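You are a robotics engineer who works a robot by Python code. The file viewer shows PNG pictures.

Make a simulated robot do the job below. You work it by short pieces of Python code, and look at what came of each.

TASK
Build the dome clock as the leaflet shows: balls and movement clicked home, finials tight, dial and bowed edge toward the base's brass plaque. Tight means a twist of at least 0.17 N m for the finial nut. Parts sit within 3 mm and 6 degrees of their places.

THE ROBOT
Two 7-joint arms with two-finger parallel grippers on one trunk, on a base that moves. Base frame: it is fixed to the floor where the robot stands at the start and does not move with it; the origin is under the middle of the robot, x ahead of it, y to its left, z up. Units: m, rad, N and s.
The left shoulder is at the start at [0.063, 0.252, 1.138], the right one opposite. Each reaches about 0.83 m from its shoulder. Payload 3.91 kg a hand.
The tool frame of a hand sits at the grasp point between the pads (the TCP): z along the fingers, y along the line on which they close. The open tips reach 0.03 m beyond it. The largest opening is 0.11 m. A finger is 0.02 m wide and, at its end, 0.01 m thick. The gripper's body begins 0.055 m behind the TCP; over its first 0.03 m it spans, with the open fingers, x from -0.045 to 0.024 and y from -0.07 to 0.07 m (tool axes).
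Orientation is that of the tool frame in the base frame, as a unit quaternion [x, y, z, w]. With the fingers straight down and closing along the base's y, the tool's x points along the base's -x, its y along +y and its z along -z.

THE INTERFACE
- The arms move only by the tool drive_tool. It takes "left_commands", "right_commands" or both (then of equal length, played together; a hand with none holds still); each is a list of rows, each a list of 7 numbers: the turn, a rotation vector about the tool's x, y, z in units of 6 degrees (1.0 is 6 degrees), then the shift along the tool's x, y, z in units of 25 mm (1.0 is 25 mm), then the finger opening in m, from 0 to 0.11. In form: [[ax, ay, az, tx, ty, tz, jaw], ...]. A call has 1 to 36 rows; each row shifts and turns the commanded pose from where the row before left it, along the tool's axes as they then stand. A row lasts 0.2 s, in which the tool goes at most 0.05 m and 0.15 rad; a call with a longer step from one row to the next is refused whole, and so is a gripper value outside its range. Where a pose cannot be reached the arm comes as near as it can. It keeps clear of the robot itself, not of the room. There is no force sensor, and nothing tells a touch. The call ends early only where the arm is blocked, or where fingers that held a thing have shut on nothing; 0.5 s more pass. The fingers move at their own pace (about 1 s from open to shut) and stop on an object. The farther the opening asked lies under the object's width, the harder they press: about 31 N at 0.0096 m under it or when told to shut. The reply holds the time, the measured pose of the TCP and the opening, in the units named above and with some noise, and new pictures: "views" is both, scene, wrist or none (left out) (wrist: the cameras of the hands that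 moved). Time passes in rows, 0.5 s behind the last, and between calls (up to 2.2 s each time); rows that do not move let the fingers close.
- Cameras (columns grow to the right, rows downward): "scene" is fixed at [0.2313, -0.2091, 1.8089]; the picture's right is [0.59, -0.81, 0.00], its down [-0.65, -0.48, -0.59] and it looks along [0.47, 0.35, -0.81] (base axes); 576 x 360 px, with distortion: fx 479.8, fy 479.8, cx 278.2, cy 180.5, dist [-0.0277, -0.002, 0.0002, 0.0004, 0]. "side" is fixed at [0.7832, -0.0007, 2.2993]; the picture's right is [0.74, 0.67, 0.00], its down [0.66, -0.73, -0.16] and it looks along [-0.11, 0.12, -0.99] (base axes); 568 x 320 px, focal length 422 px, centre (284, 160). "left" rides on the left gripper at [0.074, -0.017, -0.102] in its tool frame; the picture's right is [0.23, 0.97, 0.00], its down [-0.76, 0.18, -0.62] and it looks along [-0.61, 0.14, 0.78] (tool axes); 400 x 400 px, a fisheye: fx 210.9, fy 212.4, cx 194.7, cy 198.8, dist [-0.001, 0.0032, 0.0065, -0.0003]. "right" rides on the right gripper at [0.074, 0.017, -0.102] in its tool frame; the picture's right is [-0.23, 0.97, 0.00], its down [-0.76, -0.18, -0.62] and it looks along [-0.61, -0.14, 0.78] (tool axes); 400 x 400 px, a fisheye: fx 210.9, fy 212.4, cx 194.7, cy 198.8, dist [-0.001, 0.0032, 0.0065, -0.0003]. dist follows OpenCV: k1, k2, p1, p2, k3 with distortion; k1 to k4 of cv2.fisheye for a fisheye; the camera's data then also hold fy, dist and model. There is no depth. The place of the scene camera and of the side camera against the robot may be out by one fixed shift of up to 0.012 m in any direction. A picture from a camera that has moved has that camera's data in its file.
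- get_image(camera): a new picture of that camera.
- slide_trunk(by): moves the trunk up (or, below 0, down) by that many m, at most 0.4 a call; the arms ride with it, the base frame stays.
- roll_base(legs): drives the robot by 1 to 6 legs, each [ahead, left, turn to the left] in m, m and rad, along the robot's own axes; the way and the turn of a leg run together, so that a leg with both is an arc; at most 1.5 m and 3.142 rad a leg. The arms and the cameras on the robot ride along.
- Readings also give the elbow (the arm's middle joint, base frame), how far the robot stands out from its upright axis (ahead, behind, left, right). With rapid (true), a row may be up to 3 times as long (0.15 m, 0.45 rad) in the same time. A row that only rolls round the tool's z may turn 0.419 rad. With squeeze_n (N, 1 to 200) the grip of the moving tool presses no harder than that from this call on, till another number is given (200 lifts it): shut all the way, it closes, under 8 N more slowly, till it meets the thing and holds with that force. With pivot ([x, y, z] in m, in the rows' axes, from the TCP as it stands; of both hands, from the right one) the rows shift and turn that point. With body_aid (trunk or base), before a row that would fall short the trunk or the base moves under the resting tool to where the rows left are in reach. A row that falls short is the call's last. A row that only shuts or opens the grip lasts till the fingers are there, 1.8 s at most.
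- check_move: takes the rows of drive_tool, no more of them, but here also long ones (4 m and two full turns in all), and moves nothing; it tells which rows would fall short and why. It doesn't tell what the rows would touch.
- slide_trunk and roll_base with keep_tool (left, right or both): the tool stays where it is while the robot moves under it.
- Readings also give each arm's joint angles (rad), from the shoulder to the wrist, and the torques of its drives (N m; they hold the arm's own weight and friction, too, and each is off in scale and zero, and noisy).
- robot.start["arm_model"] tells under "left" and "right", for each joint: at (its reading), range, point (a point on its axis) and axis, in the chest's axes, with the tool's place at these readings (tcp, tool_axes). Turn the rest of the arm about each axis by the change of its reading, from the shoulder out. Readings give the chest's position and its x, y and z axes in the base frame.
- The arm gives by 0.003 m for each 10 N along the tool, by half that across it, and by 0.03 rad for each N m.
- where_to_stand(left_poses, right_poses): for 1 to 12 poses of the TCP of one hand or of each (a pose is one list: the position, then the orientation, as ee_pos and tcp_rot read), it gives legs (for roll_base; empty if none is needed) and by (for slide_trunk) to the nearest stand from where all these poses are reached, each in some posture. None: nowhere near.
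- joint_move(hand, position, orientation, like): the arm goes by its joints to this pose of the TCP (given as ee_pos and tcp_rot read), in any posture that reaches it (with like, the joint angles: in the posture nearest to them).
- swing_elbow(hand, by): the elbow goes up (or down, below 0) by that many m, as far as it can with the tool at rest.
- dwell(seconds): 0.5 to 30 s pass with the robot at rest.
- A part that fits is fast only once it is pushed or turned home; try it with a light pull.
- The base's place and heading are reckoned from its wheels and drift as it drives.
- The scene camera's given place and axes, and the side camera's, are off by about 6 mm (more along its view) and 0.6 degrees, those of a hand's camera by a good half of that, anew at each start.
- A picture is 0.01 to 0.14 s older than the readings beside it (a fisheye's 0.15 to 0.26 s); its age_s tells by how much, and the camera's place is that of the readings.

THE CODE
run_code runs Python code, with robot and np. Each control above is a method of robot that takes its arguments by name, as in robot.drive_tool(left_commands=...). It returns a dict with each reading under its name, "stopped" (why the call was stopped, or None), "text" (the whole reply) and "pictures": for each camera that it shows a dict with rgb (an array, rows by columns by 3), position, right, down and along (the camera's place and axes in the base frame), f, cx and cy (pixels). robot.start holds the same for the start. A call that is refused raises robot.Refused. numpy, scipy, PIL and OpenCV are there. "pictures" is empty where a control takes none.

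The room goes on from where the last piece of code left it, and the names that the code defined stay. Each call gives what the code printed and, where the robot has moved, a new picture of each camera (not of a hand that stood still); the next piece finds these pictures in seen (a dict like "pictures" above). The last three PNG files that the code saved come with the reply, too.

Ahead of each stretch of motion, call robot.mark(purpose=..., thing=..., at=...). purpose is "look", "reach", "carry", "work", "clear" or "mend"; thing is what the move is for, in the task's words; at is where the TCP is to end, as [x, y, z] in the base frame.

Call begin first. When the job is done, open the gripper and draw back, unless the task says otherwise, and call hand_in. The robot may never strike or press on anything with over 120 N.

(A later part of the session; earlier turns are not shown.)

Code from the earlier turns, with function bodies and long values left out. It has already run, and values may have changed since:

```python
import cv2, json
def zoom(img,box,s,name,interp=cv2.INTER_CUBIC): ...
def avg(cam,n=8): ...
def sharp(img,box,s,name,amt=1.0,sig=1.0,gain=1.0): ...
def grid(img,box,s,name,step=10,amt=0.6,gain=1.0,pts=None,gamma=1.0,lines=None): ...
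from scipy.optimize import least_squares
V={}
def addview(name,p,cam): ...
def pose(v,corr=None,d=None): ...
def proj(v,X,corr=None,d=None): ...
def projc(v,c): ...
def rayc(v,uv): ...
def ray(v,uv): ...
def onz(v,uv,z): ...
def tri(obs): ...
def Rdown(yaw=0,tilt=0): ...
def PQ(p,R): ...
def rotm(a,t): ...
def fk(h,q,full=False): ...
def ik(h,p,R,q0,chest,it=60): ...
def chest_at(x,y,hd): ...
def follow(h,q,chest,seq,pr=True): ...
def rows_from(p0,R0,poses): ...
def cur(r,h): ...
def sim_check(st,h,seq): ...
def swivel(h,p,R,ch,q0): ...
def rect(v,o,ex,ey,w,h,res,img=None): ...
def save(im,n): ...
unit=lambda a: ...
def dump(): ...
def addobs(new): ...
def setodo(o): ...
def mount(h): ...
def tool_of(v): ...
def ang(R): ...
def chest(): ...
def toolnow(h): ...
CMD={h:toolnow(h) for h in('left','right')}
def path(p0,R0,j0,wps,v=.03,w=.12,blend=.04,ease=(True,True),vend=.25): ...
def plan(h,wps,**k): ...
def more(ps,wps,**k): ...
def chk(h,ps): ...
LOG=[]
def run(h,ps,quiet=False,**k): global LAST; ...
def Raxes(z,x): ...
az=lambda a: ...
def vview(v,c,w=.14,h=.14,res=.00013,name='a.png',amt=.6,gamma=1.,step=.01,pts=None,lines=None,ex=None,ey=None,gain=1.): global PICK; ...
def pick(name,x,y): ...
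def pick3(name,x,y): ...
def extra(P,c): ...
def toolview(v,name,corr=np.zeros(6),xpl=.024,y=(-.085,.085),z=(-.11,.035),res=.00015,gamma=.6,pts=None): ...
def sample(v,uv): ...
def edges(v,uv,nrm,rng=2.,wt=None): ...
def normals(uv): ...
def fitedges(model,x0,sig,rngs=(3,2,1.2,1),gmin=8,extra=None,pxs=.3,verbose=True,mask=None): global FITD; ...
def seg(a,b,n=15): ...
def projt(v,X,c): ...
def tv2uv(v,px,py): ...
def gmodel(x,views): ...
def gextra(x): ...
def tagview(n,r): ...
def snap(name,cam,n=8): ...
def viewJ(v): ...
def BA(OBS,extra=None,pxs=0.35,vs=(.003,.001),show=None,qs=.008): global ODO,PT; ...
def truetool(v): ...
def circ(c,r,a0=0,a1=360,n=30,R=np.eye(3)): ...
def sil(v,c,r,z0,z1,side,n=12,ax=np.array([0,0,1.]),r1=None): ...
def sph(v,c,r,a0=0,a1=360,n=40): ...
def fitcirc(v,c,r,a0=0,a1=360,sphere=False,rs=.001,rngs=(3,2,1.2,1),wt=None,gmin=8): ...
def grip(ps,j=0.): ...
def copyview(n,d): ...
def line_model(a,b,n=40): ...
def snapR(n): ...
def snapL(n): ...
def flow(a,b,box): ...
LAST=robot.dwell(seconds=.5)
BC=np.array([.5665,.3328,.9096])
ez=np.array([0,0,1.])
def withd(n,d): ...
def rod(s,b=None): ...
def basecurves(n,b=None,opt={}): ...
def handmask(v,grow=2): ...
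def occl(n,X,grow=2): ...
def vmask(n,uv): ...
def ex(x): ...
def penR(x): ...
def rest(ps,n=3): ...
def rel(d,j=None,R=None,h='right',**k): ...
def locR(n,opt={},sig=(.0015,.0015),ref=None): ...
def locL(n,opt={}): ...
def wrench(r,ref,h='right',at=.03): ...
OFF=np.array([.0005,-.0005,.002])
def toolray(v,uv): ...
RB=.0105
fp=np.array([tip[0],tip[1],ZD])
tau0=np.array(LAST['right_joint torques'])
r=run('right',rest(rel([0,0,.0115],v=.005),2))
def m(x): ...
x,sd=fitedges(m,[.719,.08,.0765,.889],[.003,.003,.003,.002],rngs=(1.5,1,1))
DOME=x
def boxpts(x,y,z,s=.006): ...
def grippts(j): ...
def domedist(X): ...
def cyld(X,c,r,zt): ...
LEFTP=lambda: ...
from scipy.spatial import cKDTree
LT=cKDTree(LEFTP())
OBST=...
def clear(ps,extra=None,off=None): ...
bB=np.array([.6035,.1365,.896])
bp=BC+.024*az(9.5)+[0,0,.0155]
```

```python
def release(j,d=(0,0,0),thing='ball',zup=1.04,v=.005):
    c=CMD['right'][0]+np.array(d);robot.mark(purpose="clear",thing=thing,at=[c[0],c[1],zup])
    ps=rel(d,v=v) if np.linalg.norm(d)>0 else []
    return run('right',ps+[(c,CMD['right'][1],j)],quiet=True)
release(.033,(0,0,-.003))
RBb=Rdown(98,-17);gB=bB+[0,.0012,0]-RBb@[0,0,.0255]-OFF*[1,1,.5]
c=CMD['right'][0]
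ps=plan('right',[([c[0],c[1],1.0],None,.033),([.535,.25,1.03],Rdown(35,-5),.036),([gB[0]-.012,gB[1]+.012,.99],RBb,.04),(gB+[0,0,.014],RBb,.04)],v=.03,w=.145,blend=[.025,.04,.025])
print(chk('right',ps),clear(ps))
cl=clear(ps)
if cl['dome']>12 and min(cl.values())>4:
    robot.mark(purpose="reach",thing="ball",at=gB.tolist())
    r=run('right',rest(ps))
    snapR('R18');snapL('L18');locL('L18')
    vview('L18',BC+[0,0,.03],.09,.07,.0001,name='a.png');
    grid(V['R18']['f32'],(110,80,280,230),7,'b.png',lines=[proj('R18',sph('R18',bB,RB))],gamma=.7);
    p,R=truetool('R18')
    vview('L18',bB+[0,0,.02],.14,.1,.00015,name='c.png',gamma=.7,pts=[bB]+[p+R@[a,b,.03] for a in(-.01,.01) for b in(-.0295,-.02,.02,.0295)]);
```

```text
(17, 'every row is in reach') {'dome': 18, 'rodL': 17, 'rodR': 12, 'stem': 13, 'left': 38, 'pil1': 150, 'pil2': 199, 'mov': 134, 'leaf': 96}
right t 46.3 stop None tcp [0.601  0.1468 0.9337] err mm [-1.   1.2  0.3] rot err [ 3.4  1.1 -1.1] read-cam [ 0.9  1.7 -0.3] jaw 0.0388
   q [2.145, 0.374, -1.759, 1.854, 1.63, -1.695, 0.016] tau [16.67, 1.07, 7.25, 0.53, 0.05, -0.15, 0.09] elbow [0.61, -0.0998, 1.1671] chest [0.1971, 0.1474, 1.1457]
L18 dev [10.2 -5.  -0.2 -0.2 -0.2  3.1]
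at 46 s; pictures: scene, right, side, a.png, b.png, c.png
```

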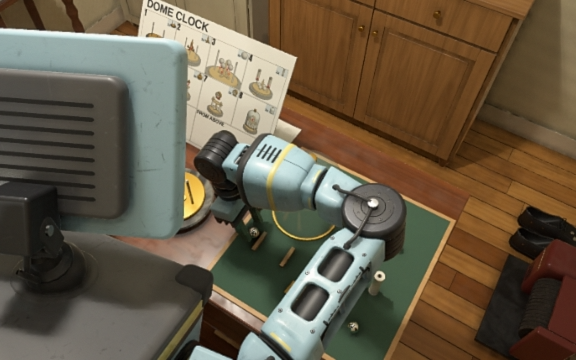

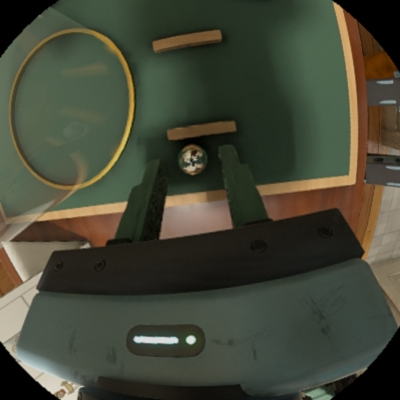

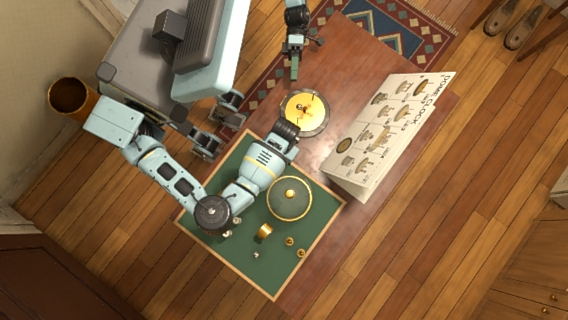

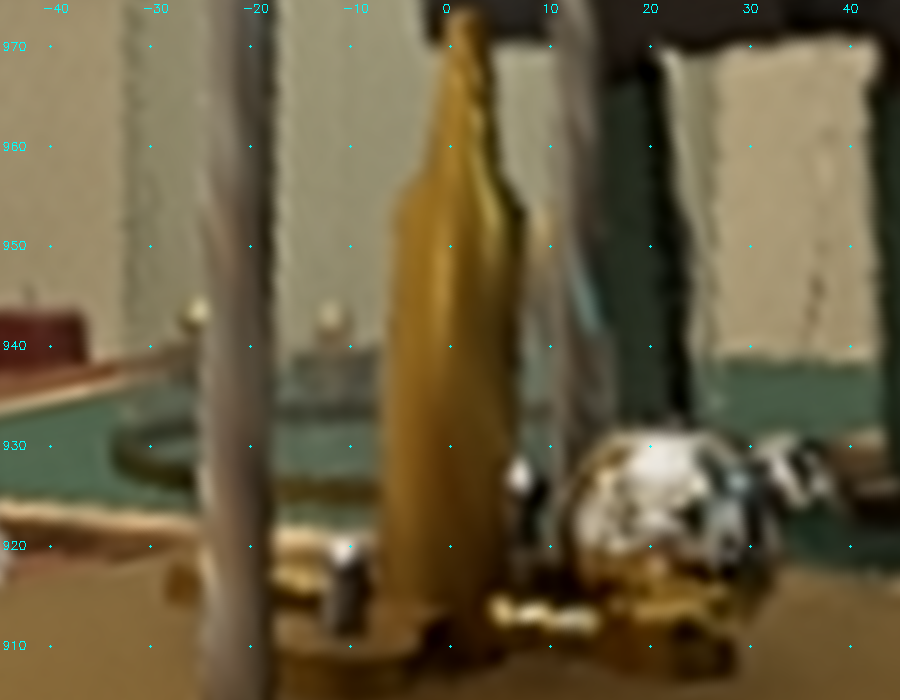

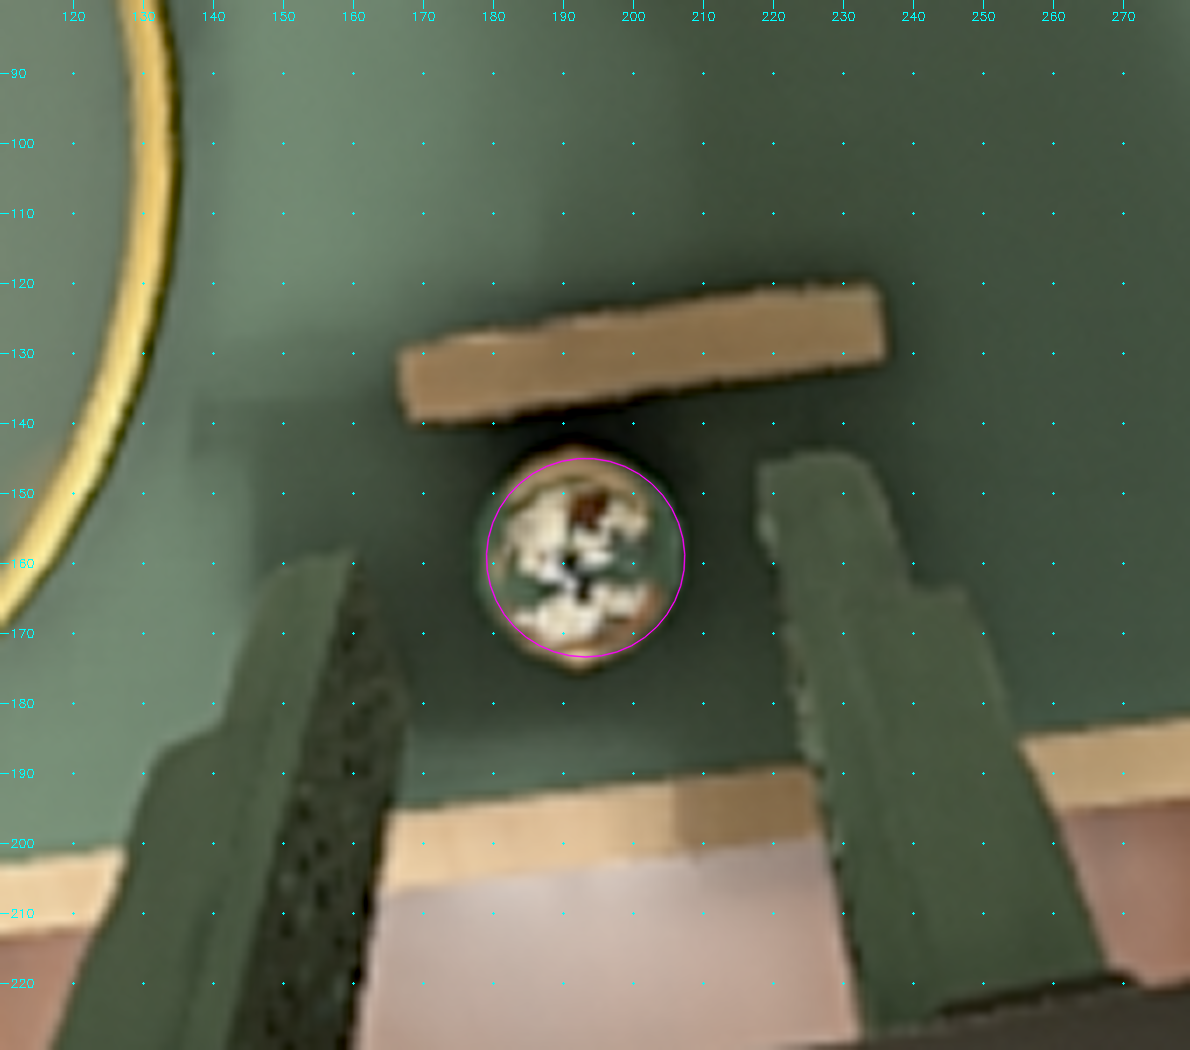

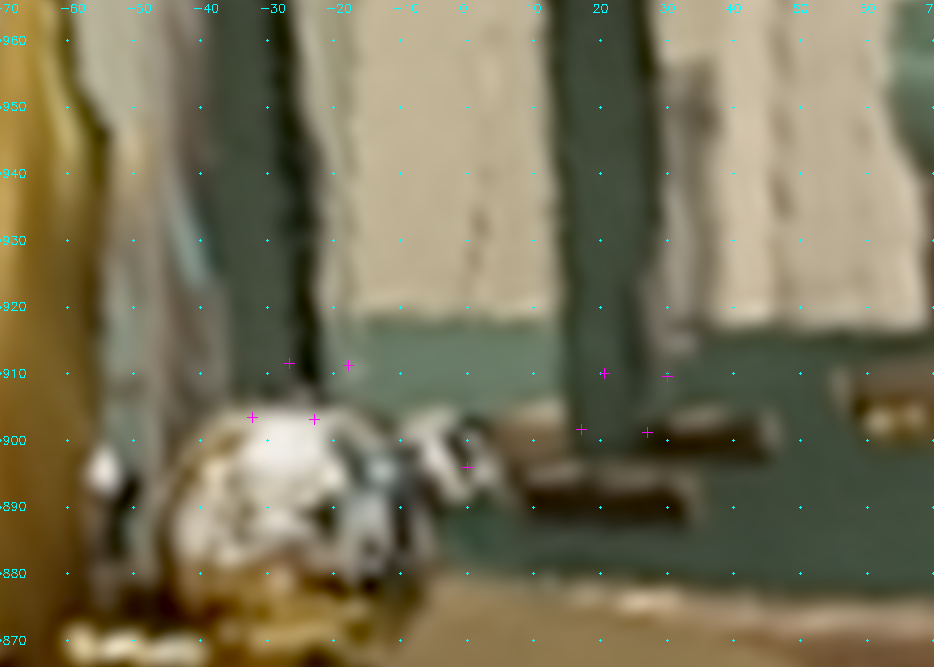

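```python
RB=.011
def norm_img(v):
    if 'nimg' not in v:
        g=np.log(v['f32']+12);v['nimg']=cv2.GaussianBlur(g,(0,0),.8)-cv2.GaussianBlur(g,(0,0),3)
    return v['nimg']
def track(a,b,uv,w=9,guess=None,rng=4):
    A=norm_img(V[a]);Bm=norm_img(V[b]);x,y=[int(round(t)) for t in uv];T=A[y-w:y+w+1,x-w:x+w+1];T=T-T.mean((0,1))
    g=np.zeros(2) if guess is None else np.array(guess)-uv
    yy,xx=np.mgrid[y-w:y+w+1,x-w:x+w+1].astype(np.float32)
    def sc(s):
        W=cv2.remap(Bm,xx+np.float32(s[0]),yy+np.float32(s[1]),cv2.INTER_LANCZOS4);W=W-W.mean((0,1));return (W*T).sum()/np.sqrt((W*W).sum()*(T*T).sum()+1e-9)
    best=g
    for st,n in((1,rng),(.25,3),(.0625,3)):
        c=[best+st*np.array([i,j]) for i in range(-n,n+1) for j in range(-n,n+1)];s=[sc(k) for k in c];best=c[int(np.argmax(s))]
    return np.array(uv)+best,max(s)
def onplane(v,uv,o,n):
    p,d=ray(v,uv);return p+d*((o-p)@n)/(d@n)
LP=[((139,56),onz('L7',(139,56),BC[2])),((126,138),onz('L7',(126,138),.906)),((110,155),onz('L7',(110,155),.899)),((147,13),onz('L7',(147,13),.906)),((117,75),onz('L7',(117,75),.903)),((133,187),onz('L7',(133,187),.886)),((170,36),onz('L7',(170,36),.886)),((232,12),onplane('L7',(232,12),PT['leafNR'],unit([.87,.07,-.49]))),((218,25),onplane('L7',(218,25),PT['leafNR'],unit([.87,.07,-.49]))),((101,128),onz('L7',(101,128),.9))]
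p,d=ray('L7',(298,75));LP.append(((298,75),p+2*d))
def locL(n,opt=None,verbose=False):
    d0=V['L7']['d'];O=[(X,)+track('L7',n,uv) for uv,X in LP]
    f=lambda d:np.concatenate([(proj(n,X,None,d)-uv)/.2*(s>.7) for X,uv,s in O]+[(d-d0)/([.002]*3+[.001]*3)])
    s=least_squares(f,d0,loss='soft_l1',x_scale=.001);V[n]['d']=s.x
    print(n,'dev',((s.x-d0)*1000).round(1),'n',sum(o[2]>.7 for o in O),'rms %.2f'%(np.sqrt(np.mean(s.fun[:-6]**2))*.2))
    if verbose: print([((o[1]-l[0]).round(2),round(float(o[2]),2)) for o,l in zip(O,LP)])
for n in('L8','L11','L12','L15','L17'): locL(n)
locL('L18',verbose=True)
uv,rad=fitcirc('R18',bB,.011,0,360,True,gmin=4);p,R=truetool('R18');X=onz('R18',uv,.896);print(uv,rad,X,p,R.T@(X-p))
mv=X+[0,.001,0]-R@[0,-.0006,.0255]-p;print(mv)
vview('L18',bB+[0,0,.02],.14,.1,.00015,name='c.png',gamma=.7,lines=[sph('L18',X,RB)],pts=[p+R@[a,b,.03] for a in(-.01,.01) for b in(-.029,-.0194,.0194,.029)]);
```

```text
L8 dev [0.3 0.2 0.1 0.  0.1 0.1] n 10 rms 0.17
L11 dev [-0.5  0.1 -0.8  0.2 -0.2 -0.3] n 10 rms 0.16
L12 dev [-0.6 -0.8 -0.3  0.5 -0.  -0.2] n 10 rms 0.63
L15 dev [-0.4 -1.5  0.5  0.4  0.7 -0.2] n 10 rms 0.16
L17 dev [-0.4 -0.7 -0.1  0.7  0.2 -0.4] n 10 rms 0.71
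L18 dev [ 0.1 -0.   0.1  0.1  0.1 -0.1] n 10 rms 0.12
[(array([-0.19,  0.25]), 0.93), (array([-0.19, -0.38]), 0.95), (array([0., 0.]), 0.89), (array([-0.12,  0.06]), 1.0), (array([-0.06, -0.31]), 0.99), (array([-0.06,  0.  ]), 0.98), (array([-0.06,  0.06]), 1.0), (array([-0.06,  0.  ]), 1.0), (array([-0.06,  0.  ]), 1.0), (array([0., 0.]), 1.0), (array([-1.5 , -4.94]), 0.28)]
[192.1855 159.1294] 0.010914410176535301 [0.6042 0.1364 0.896 ] [0.602  0.1477 0.9357] [-0.0003 -0.0004  0.0413]
[ 0.0004 -0.0032 -0.0153]
at 46 s; pictures: c.png
```

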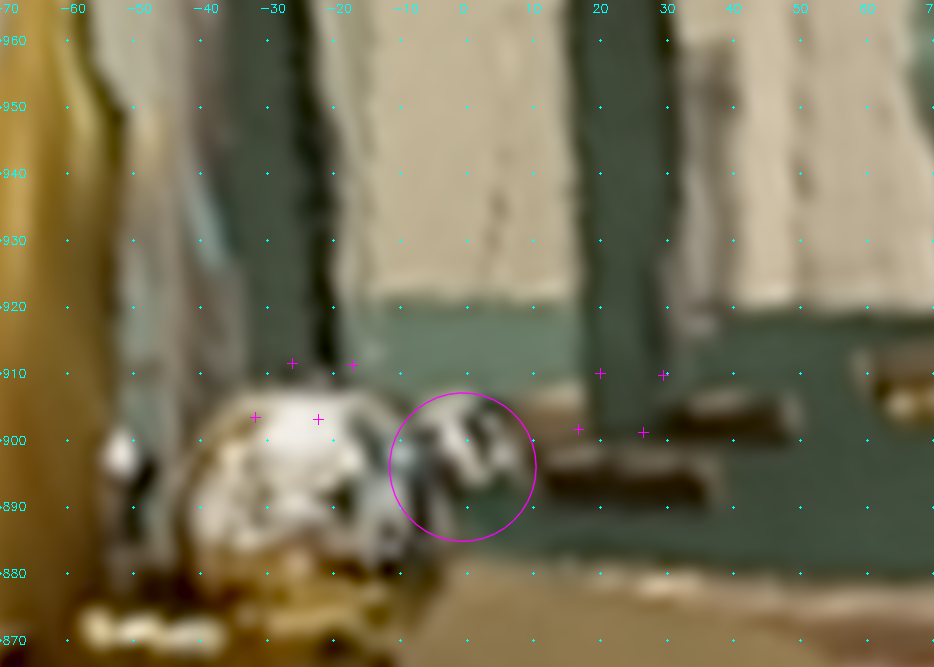

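```python
r=run('right',grip(rel([0,-.0028,-.0148],j=.033,v=.01)))
c=CMD['right'][0];Rb=Rdown(9.8,-17);bk=BC+.024*az(9.5)
hov=bk*[1,1,0]+[0,0,.945]-Rb@[0,0,.0255]-OFF*[1,0,.7]
ps=plan('right',[([c[0]-.006,c[1]+.01,1.0],None,None),([.59,.235,1.06],Rdown(60,-17),None),([hov[0],hov[1],1.06],Rb,None),(hov,None,None)],v=.03,w=.145,blend=[.04,.04,.025])
cl=clear(ps,extra=np.array([[0,0,.0365]]));print(chk('right',ps),cl)
if r['right_gripper_width']>.018 and min(cl.values())>8:
    robot.mark(purpose="carry",thing="ball",at=(hov-[0,0,.02]).tolist())
    r=run('right',rest(ps))
    snapR('R19');snapL('L19');locR('R19');locL('L19')
    vview('L19',BC+[0,0,.03],.1,.07,.0001,name='a.png',gamma=.8);
    grid(V['R19']['f32'],(100,50,290,240),6,'b.png',lines=[c[1] for c in basecurves('R19')],gamma=.8);
```

```text
right t 47.8 stop None tcp [0.6013 0.1435 0.9207] err mm [-0.7  0.7  2.1] rot err [ 3.2  1.  -0.4] read-cam [-1.1 -0.1 -0.9] jaw 0.0209
   q [2.126, 0.379, -1.789, 1.859, 1.606, -1.663, 0.016] tau [14.89, 2.2, 6.5, 0.73, 0.0, -0.15, -0.01] elbow [0.6102, -0.1036, 1.1606] chest [0.195, 0.1469, 1.1478]
(19, 'every row is in reach') {'dome': 18, 'rodL': 28, 'rodR': 26, 'stem': 9, 'left': 92, 'pil1': 149, 'pil2': 198, 'mov': 134, 'leaf': 105}
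right t 52.3 stop None tcp [0.5964 0.3358 0.9673] err mm [-0.6 -2.2 -0.7] rot err [ 1.4 -0.1 -0.9] read-cam [-0.4  2.   0.9] jaw 0.0208
   q [2.192, -0.096, -1.791, 1.101, 2.1, -1.532, 1.227] tau [18.94, 2.25, 6.88, -0.8, 0.35, 0.02, 0.03] elbow [0.5766, 0.0483, 1.1853] chest [0.1953, 0.1469, 1.1477]
edge res -0.25/0.26(20) 0.23/0.27(20) -0.97/0.72(13) -0.03/0.46(16) -0.39/0.25(9) -0.23/0.36(9) 0.01/0.24(94) 0.04/0.42(72)
R19 dev [-12.8  -4.1   6.    1.2  -0.   -1.9] true tcp [0.5975 0.3366 0.9692] (np.float64(9.95), array([-0.2832, -0.0444, -0.958 ])) true-cmd [ 0.4 -1.5  1.2] true-cam [1.  0.7 1.9] true-read [ 1.5 -1.2  1. ]
L19 dev [-0.2 -0.   0.1  0.1  0.1 -0.1] n 10 rms 0.22
at 52 s; pictures: scene, right, side, a.png, b.png
```

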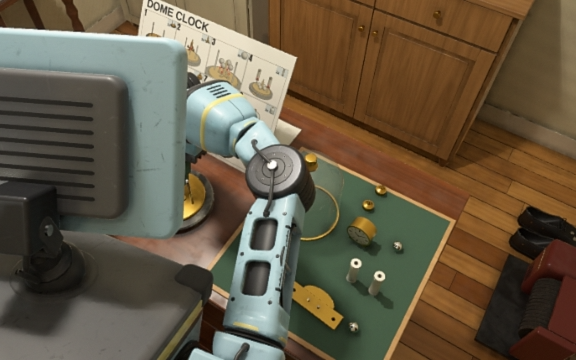

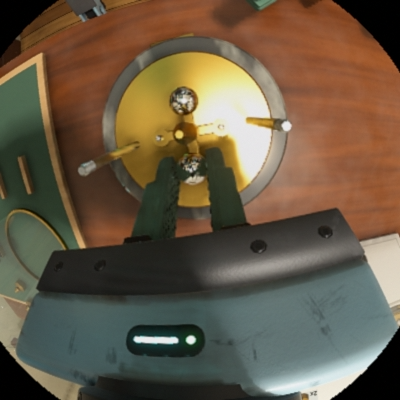

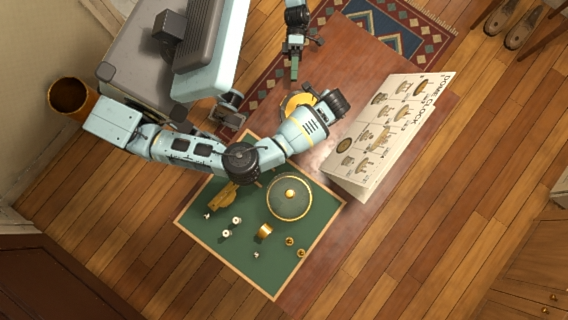

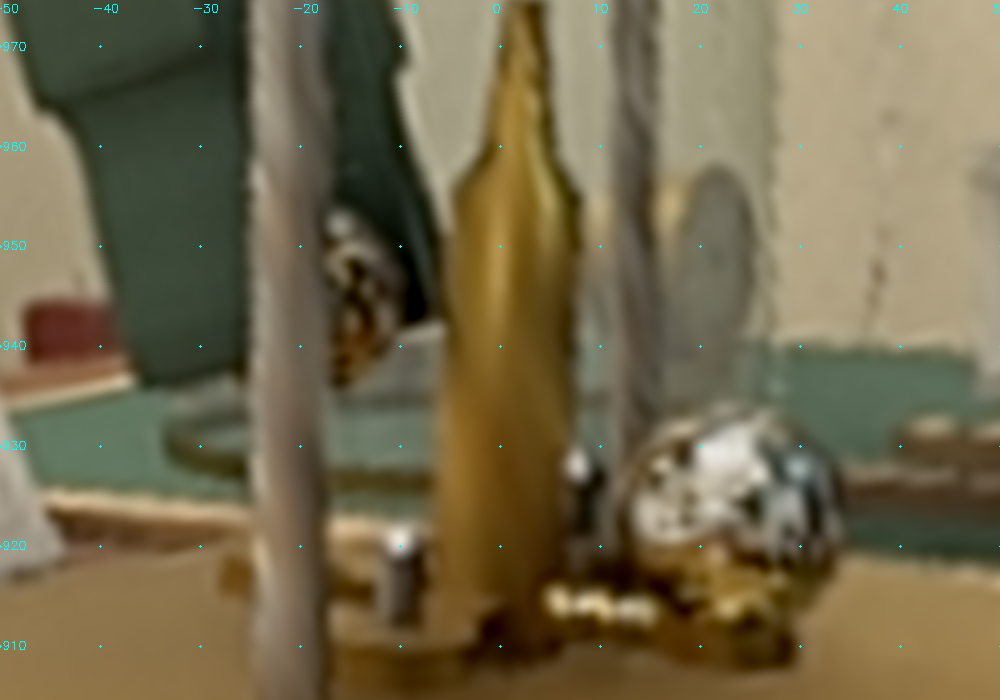

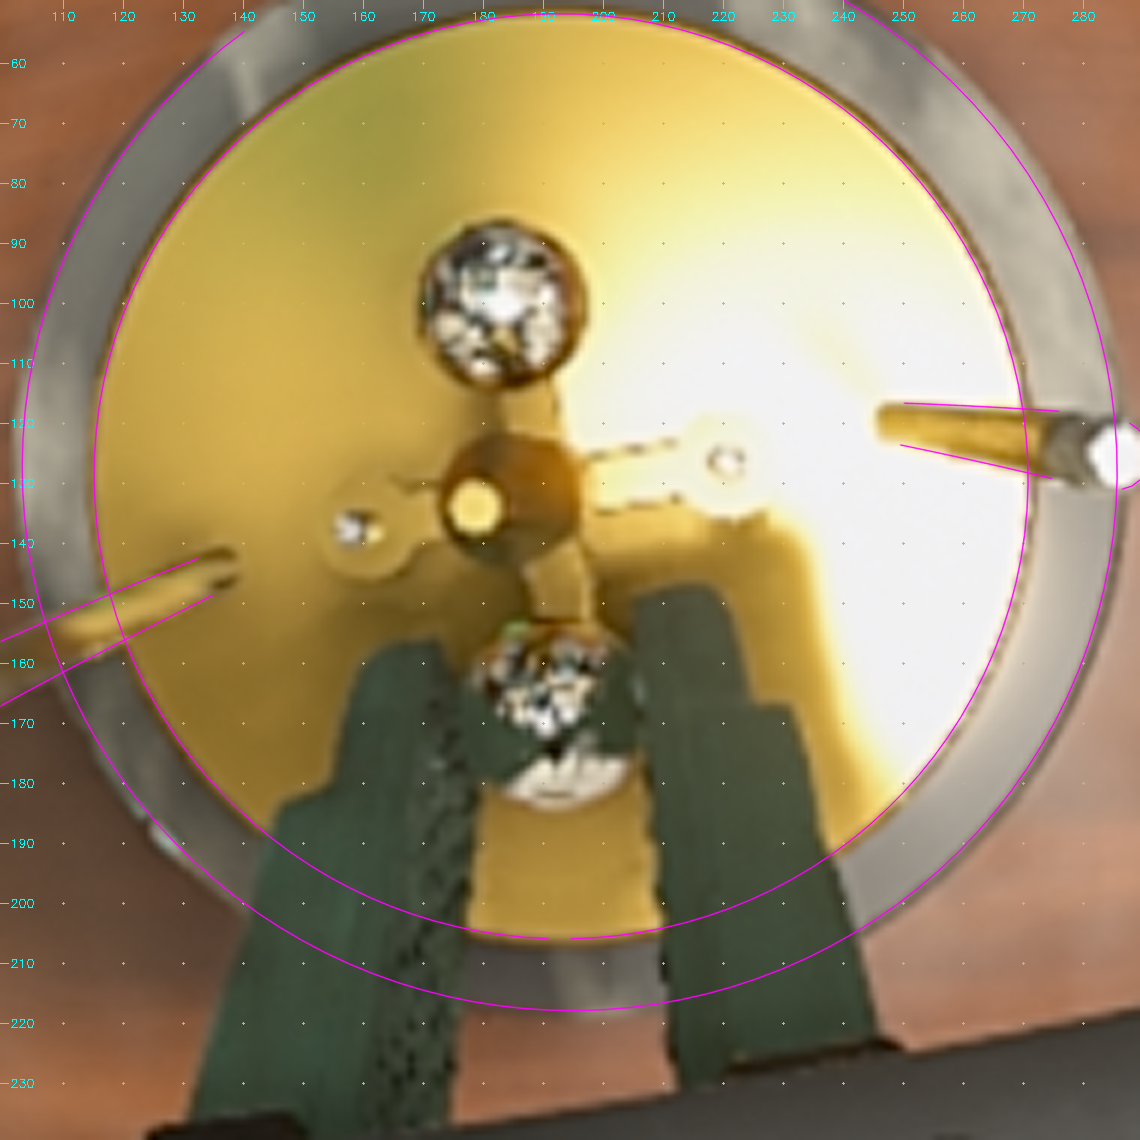

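```python
def penpt(x,k):
    R=penR(x);c=x[:3];ra,hp,hb,ht=x[6:10]
    if k=='top': return c+R[:,2]*ht
    a={'B':0,'L':90,'F':180,'R':270}[k[-1]];return c+R@(az(a)*ra+ez*{'pin':hp,'ball':hb,'disc':0}[k[:-1]])
def penfit(obs,axis=()):
    x0=np.array([BC[0],BC[1],BC[2]+.006,9.5,0,0,.024,.009,.0085,.0588]);sg=np.array([.0006,.0006,.0004,5,.04,.04,.0002,.0004,.0006,.001])
    def f(x):
        r=[(proj(v,penpt(x,k))-uv)/s for v,k,uv,s in obs]+[(x-x0)/sg]
        for v,uv in axis:
            p,d=ray(v,uv);r.append([unit(np.cross(d,penR(x)[:,2]))@(x[:3]-p)/.0002])
        return np.concatenate(r)
    s=least_squares(f,x0,x_scale=sg);print('pend',s.x,[(v,k,tuple((proj(v,penpt(s.x,k))-uv).round(1).tolist())) for v,k,uv,_ in obs]);return s.x
def heldball(nr,nl=None,arcs=(),zt=.0255):
    p,R=truetool(nr)
    def m(x):
        c=p+R@x[:3];return [(nr,proj(nr,sph(nr,c,RB,50,130,25)))]+[(nl,proj(nl,sph(nl,c,RB,a,b,15))) for a,b in arcs]
    x,sd=fitedges(m,[0,-.0007,zt],[.002,.0001,.0015],rngs=(3,2,1.2,1));print('ball in tool',x,'world',p+R@x);return p+R@x
xp=penfit([('R19','top',(178.6,134.1),.25),('R19','pinR',(158,137.6),.35),('R19','pinL',(220.3,126.4),.5),('R19','ballF',(183.3,100.2),.25),('L19','top',pick('a.png',524,3),.4),('L19','pinL',pick('a.png',399,528),.3),('L19','pinR',pick('a.png',581,450),.5),('L19','ballF',pick('a.png',734,519),.3)],[('L19',pick('a.png',509,400))])
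bw=heldball('R19','L19',[(-50,50)]);t=penpt(xp,'pinB');print(t,(t-bw)*1000)
grid(V['R19']['f32'],(145,80,240,195),10,'b.png',lines=[proj('R19',sph('R19',c,RB)) for c in(bw,penpt(xp,'ballF'))]+[proj('R19',circ(penpt(xp,'disc'+k),.0073)) for k in'BLR'],pts=[proj('R19',penpt(xp,k)) for k in('top','pinL','pinR','pinB')],gamma=.8);
vview('L19',BC+[0,0,.03],.1,.075,.0001,name='c.png',gamma=.8,lines=[sph('L19',c,RB) for c in(bw,penpt(xp,'ballF'))]+[circ(penpt(xp,'discB'),.0073)],pts=[penpt(xp,k) for k in('top','pinL','pinR','pinB')]);
```

```text
pend [ 0.5665  0.3328  0.9162  7.2557  0.0159 -0.0494  0.024   0.0094  0.0092  0.0582] [('R19', 'top', (0.1, 0.1)), ('R19', 'pinR', (-0.1, 0.1)), ('R19', 'pinL', (0.6, 0.3)), ('R19', 'ballF', (0.0, 0.2)), ('L19', 'top', (-0.0, 0.6)), ('L19', 'pinL', (-0.1, 0.3)), ('L19', 'pinR', (-1.0, 0.5)), ('L19', 'ballF', (-0.2, 0.1))]
edge res -0.06/0.35(20) -0.36/0.61(10)
ball in tool [-0.0003 -0.0006  0.0283] world [0.5898 0.3347 0.9419]
[0.5898 0.3356 0.9269] [ -0.0307   0.9006 -15.0819]
at 52 s; pictures: b.png, c.png
```

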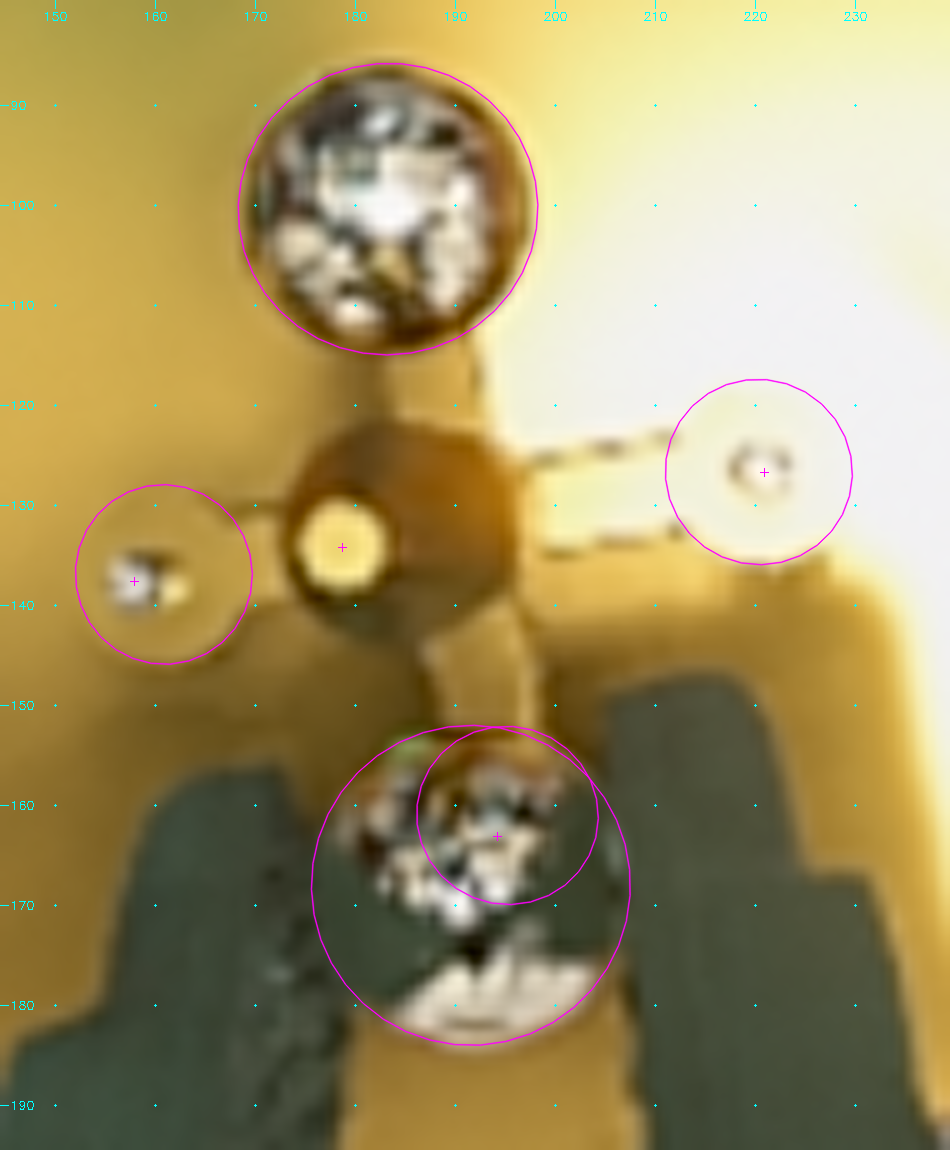

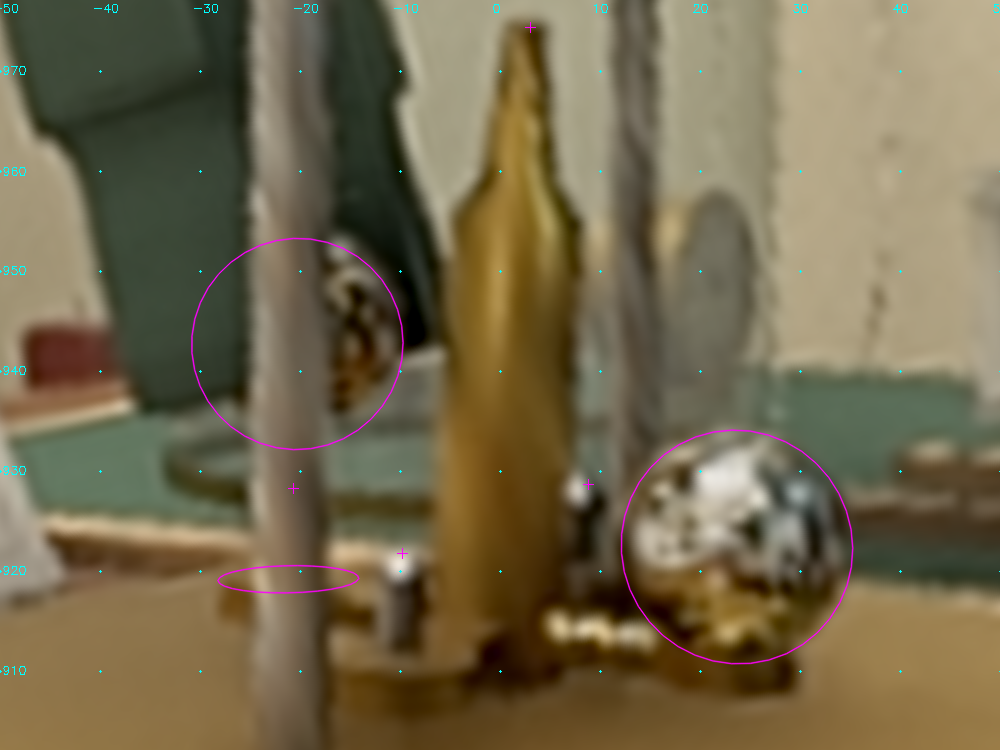

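```python
def enter(dd,down,first=.003,v=.005):
    global tau0,zc0
    tau0=np.array(LAST['right_joint torques']);zc0=toolnow('right')[0][2]
    c=CMD['right'][0];dd=np.array([dd[0],dd[1],0])
    r=run('right',plan('right',[(c+dd-ez*first,None,None),(c+dd-ez*down,None,None)],v=v,blend=0,vend=.5))
    F=wrench(r,tau0);dz=zc0-LOG[-1][2][2];print('F',F,'went',dz);return F,dz
def press(d,n=1,lat=(0,0)):
    r=run('right',rest(rel([lat[0],lat[1],-d],v=.004 if d>0 else .005),n));F=wrench(r,tau0);dz=zc0-LOG[-1][2][2];print('F',F,'went',dz);return F,dz
F,dz=enter([.0006,.0008],.0125)
if F[2]<4 and dz>.0105:
    robot.mark(purpose="work",thing="ball",at=(CMD['right'][0]-[0,0,.007]).tolist())
    F,dz=press(.019-dz+.0058)
snapR('R20');snapL('L20');locR('R20');locL('L20')
vview('L20',BC+[0,0,.03],.1,.075,.0001,name='a.png',gamma=.8);
grid(V['R20']['f32'],(145,80,240,195),8,'b.png',lines=[proj('R19',sph('R19',bw,RB))],gamma=.8);
```

```text
right t 53.6 stop None tcp [0.596  0.3383 0.9567] err mm [-1.6 -0.5  1.2] rot err [ 0.9 -0.1 -0.1] read-cam [1.4 0.7 1.2] jaw 0.0208
   q [2.171, -0.103, -1.796, 1.091, 2.084, -1.522, 1.22] tau [17.85, 2.81, 6.55, -0.87, 0.32, 0.12, 0.05] elbow [0.5777, 0.0524, 1.1755] chest [0.1953, 0.1469, 1.1477]
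F [ 0.1 -0.3  1.4] went 0.010597539900988329
right t 55.1 stop None tcp [0.598  0.339  0.9476] err mm [0.4 0.2 6.4] rot err [ 3.6  3.5 -0.1] read-cam [-1.8  1.3 -0.1] jaw 0.0208
   q [2.15, -0.106, -1.799, 1.08, 2.073, -1.513, 1.213] tau [13.33, 1.71, 3.45, 0.39, -0.46, 0.59, 0.07] elbow [0.5764, 0.053, 1.171] chest [0.196, 0.1474, 1.1477]
F [ 0.  -1.2 13.7] went 0.01967686385173173
edge res -0.06/0.41(20) 0.15/0.28(20) -0.19/0.68(18) -0.13/0.50(18) -1.14/0.42(7) -0.48/0.10(9) 0.03/0.31(95) 0.14/0.49(78)
R20 dev [-13.4   0.    7.9  -0.6  -1.2  -1.8] true tcp [0.5981 0.3385 0.9491] (np.float64(10.11), array([-0.2859, -0.0381, -0.9575])) true-cmd [ 0.4 -0.3  7.8] true-cam [ 0.  -0.5  1.4] true-read [ 1.9 -1.8  1.6]
L20 dev [-1.5 -0.6 -0.1  0.2 -0.1 -0.2] n 9 rms 0.30
at 55 s; pictures: scene, right, side, a.png, b.png
```

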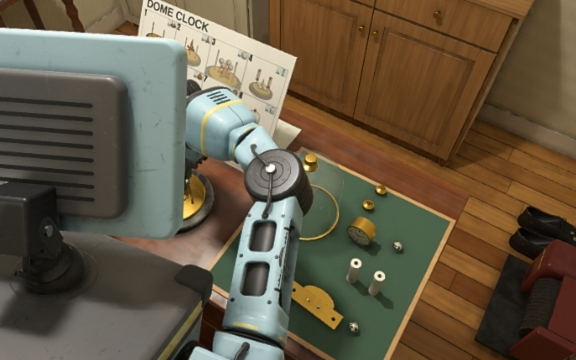

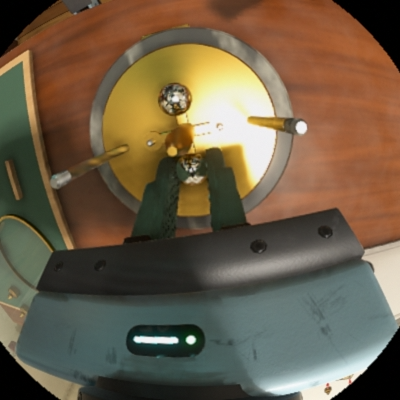

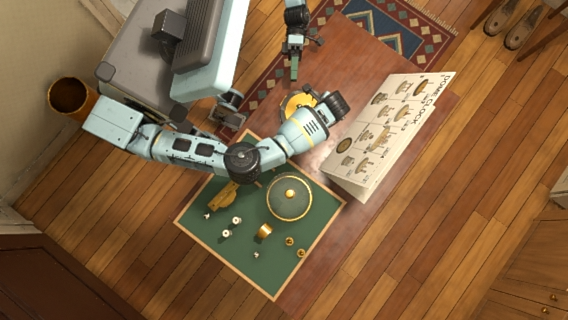

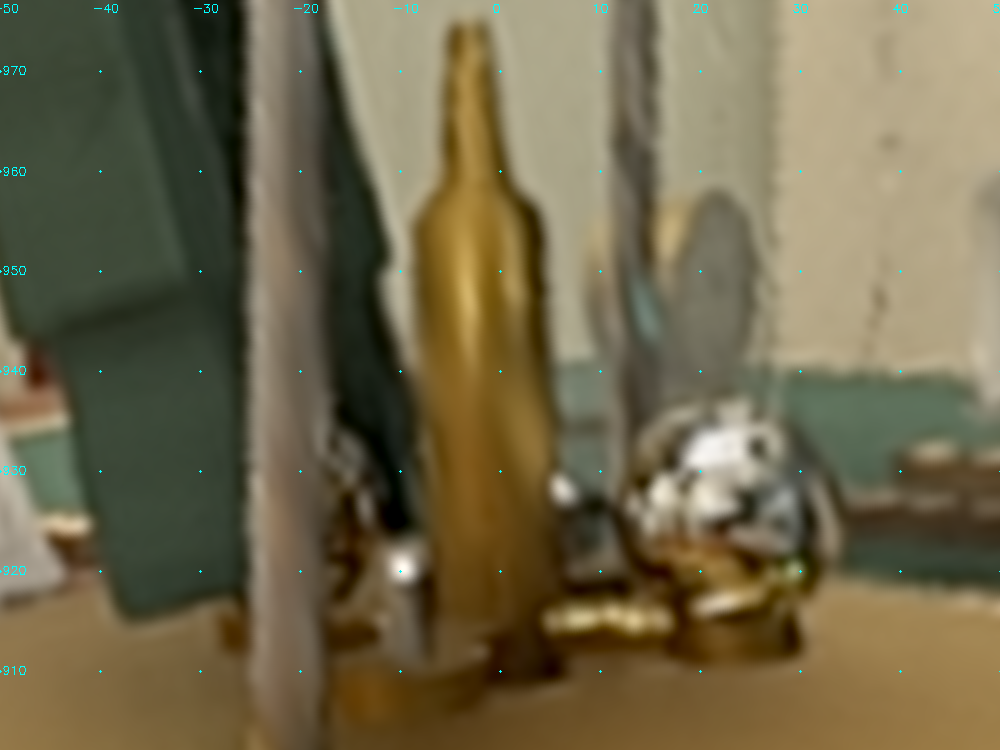

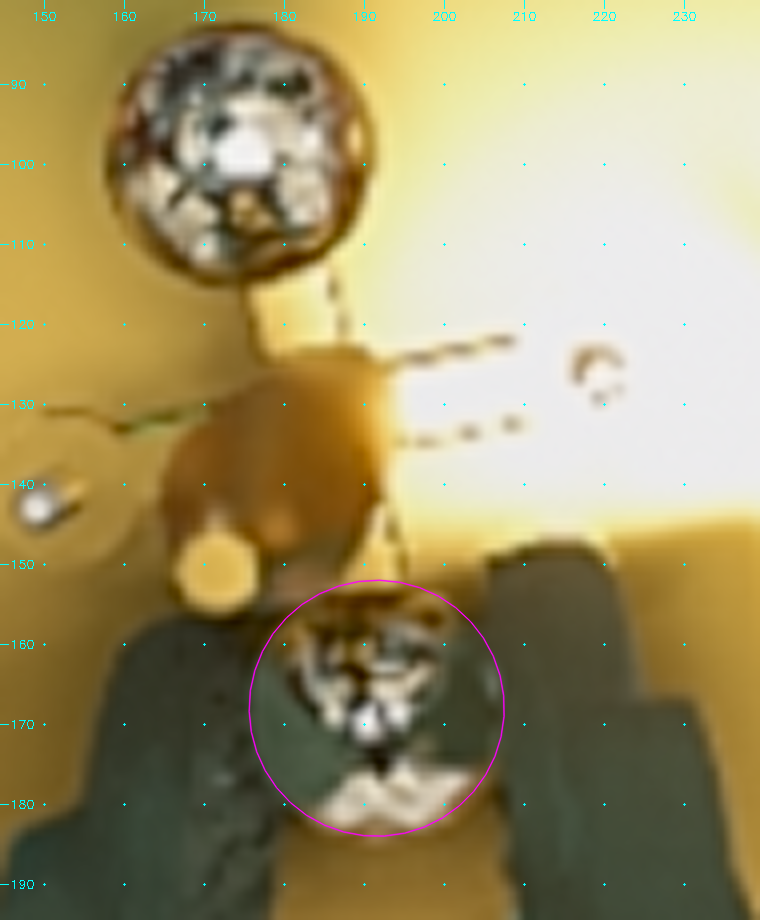

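```python
F,dz=press(-.0098,2)
snapR('R21');snapL('L21');locR('R21');locL('L21')
vview('L21',BC+[0,0,.03],.1,.075,.0001,name='a.png',gamma=.8);
grid(V['R21']['f32'],(135,75,240,195),9,'b.png',gamma=.8);
```

```text
right t 56.6 stop None tcp [0.5964 0.3401 0.9513] err mm [-1.3  1.3  0.2] rot err [ 2.  -2.5  2.3] read-cam [1.3 1.7 1.4] jaw 0.0208
   q [2.159, -0.106, -1.792, 1.087, 2.07, -1.52, 1.222] tau [17.85, 2.95, 7.42, -0.46, 0.63, 0.17, 0.02] elbow [0.5771, 0.0513, 1.171] chest [0.1963, 0.1466, 1.1482]
F [ 1.1 -0.8  0. ] went 0.016003860320778607
edge res -0.08/0.37(20) 0.13/0.21(20) 0.31/0.69(18) -0.46/0.33(16) -1.38/0.55(7) -0.34/0.10(6) -0.03/0.36(95) 0.11/0.42(77)
R21 dev [-9.1 -0.6  6.2 -0.9  0.7 -1.2] true tcp [0.5979 0.3392 0.9528] (np.float64(10.25), array([-0.2842, -0.0416, -0.9578])) true-cmd [0.3 0.4 1.7] true-cam [ 1.6 -0.9  1.5] true-read [ 0.2 -2.6  0.1]
L21 dev [-2.1 -0.6 -1.5  0.6 -0.5 -0.3] n 10 rms 0.85
at 57 s; pictures: scene, right, side, a.png, b.png
```

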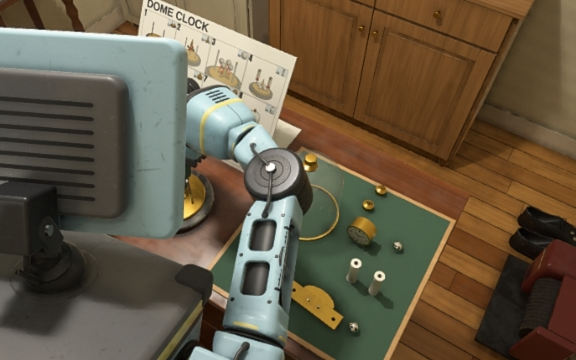

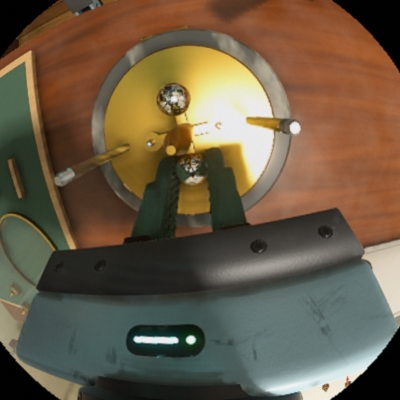

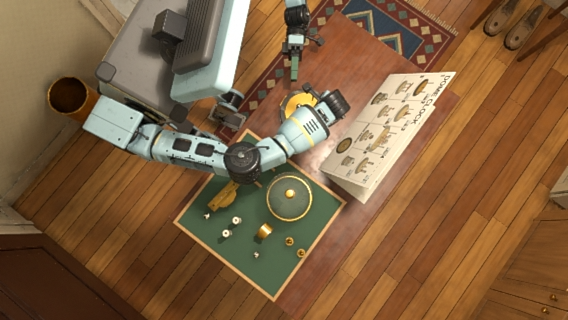

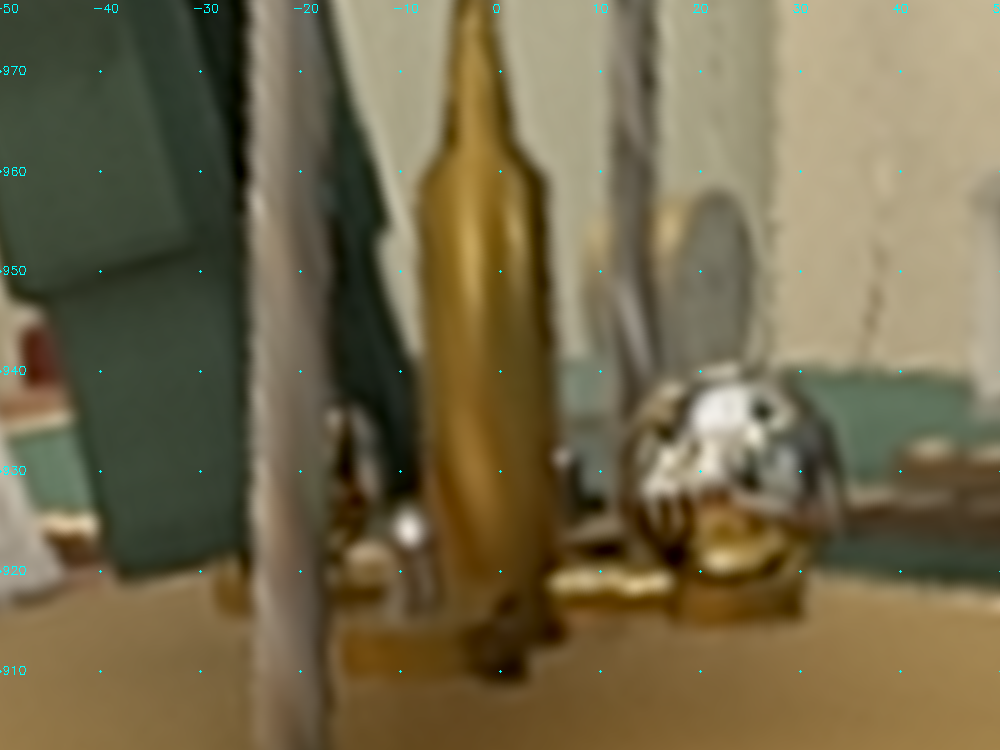

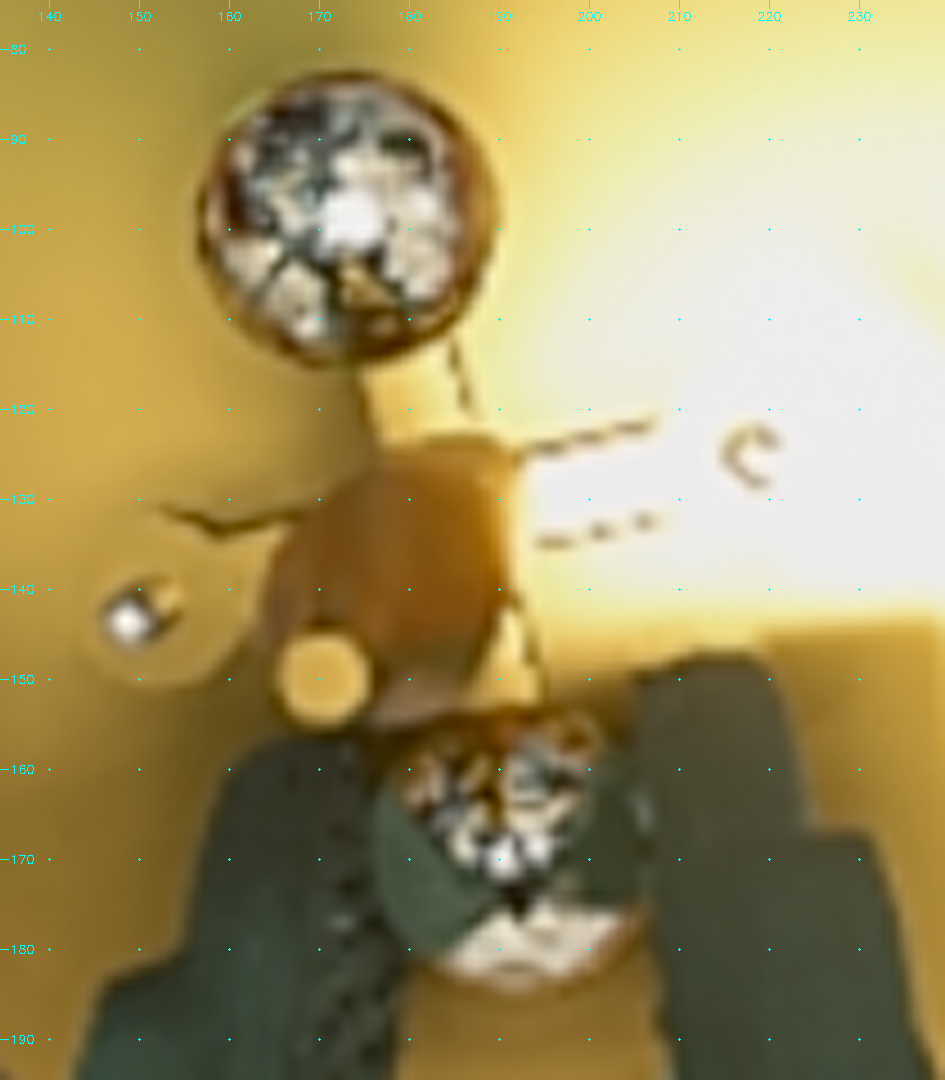

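```python
xp=penfit([('R21','top',(170.3,149.9),.25),('R21','pinR',(148.7,143.6),.35),('R21','pinL',(218.3,125.2),.5),('R21','ballF',(173.1,98.8),.25),('L21','pinL',pick('a.png',409,515),.4),('L21','ballF',pick('a.png',733,477),.3)])
release(.033,(-.0003,-.0008,-.003))
bC=np.array([.5545,-.1445,.896]);Rc=Rdown(99.8);gC=bC-Rc@[-.002,0,.0255]-OFF
c=CMD['right'][0]
ps=plan('right',[([c[0],c[1],1.06],None,.033),([.555,.12,1.08],Rdown(50,-5),.04),([gC[0],gC[1],1.03],Rc,.04),(gC+[0,0,.014],Rc,.04)],v=.04,w=.145,blend=[.025,.1,.05])
cl=clear(ps);k=chk('right',ps);print(k,cl)
if min(cl.values())>8 and 'every' in k[1]:
    robot.mark(purpose="reach",thing="ball",at=gC.tolist())
    r=run('right',rest(ps))
    snapR('R22');snapL('L22');locL('L22')
    vview('L22',BC+[0,0,.03],.1,.075,.0001,name='a.png',gamma=.8);
    uv,rad=fitcirc('R22',bC,.011,0,360,True,gmin=4,rs=.0003);p,R=truetool('R22');X=onz('R22',uv,.896);print(uv,rad,X,p,R.T@(X-p))
    grid(V['R22']['f32'],(110,80,280,240),7,'b.png',lines=[proj('R22',sph('R22',X,RB))],pts=[proj('R22',PT[k]) for k in PT],gamma=.7);
```

```text
pend [ 0.566   0.333   0.9178 11.5723  0.0076  0.0609  0.0241  0.0103  0.0108  0.0578] [('R21', 'top', (-0.1, 0.1)), ('R21', 'pinR', (0.1, -0.2)), ('R21', 'pinL', (0.4, 0.6)), ('R21', 'ballF', (-0.1, 0.1)), ('L21', 'pinL', (-1.1, 0.3)), ('L21', 'ballF', (-0.6, 0.1))]
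(20, 'every row is in reach') {'dome': 68, 'rodL': 23, 'rodR': 21, 'stem': 14, 'left': 91, 'pil1': 33, 'pil2': 32, 'mov': 109, 'leaf': 109}
right t 62.2 stop None tcp [ 0.5533 -0.1465  0.9337] err mm [-1.1 -0.5  0.2] rot err [-1.8  1.7  0.1] read-cam [-0.6  2.3 -0.2] jaw 0.0397
   q [2.079, 1.573, -1.67, 2.426, 1.531, -1.536, -0.632] tau [6.38, 1.02, 6.26, 1.24, 0.02, 0.1, 0.03] elbow [0.3916, -0.4077, 1.133] chest [0.1963, 0.1482, 1.1468]
L22 dev [-0.3  0.   0.   0.1 -0.  -0. ] n 10 rms 0.18
[191.511  161.4422] 0.010254680197210868 [ 0.556  -0.1452  0.896 ] [ 0.5549 -0.1464  0.9353] [-0.001  -0.001   0.0393]
at 62 s; pictures: scene, right, side, a.png, b.png
```

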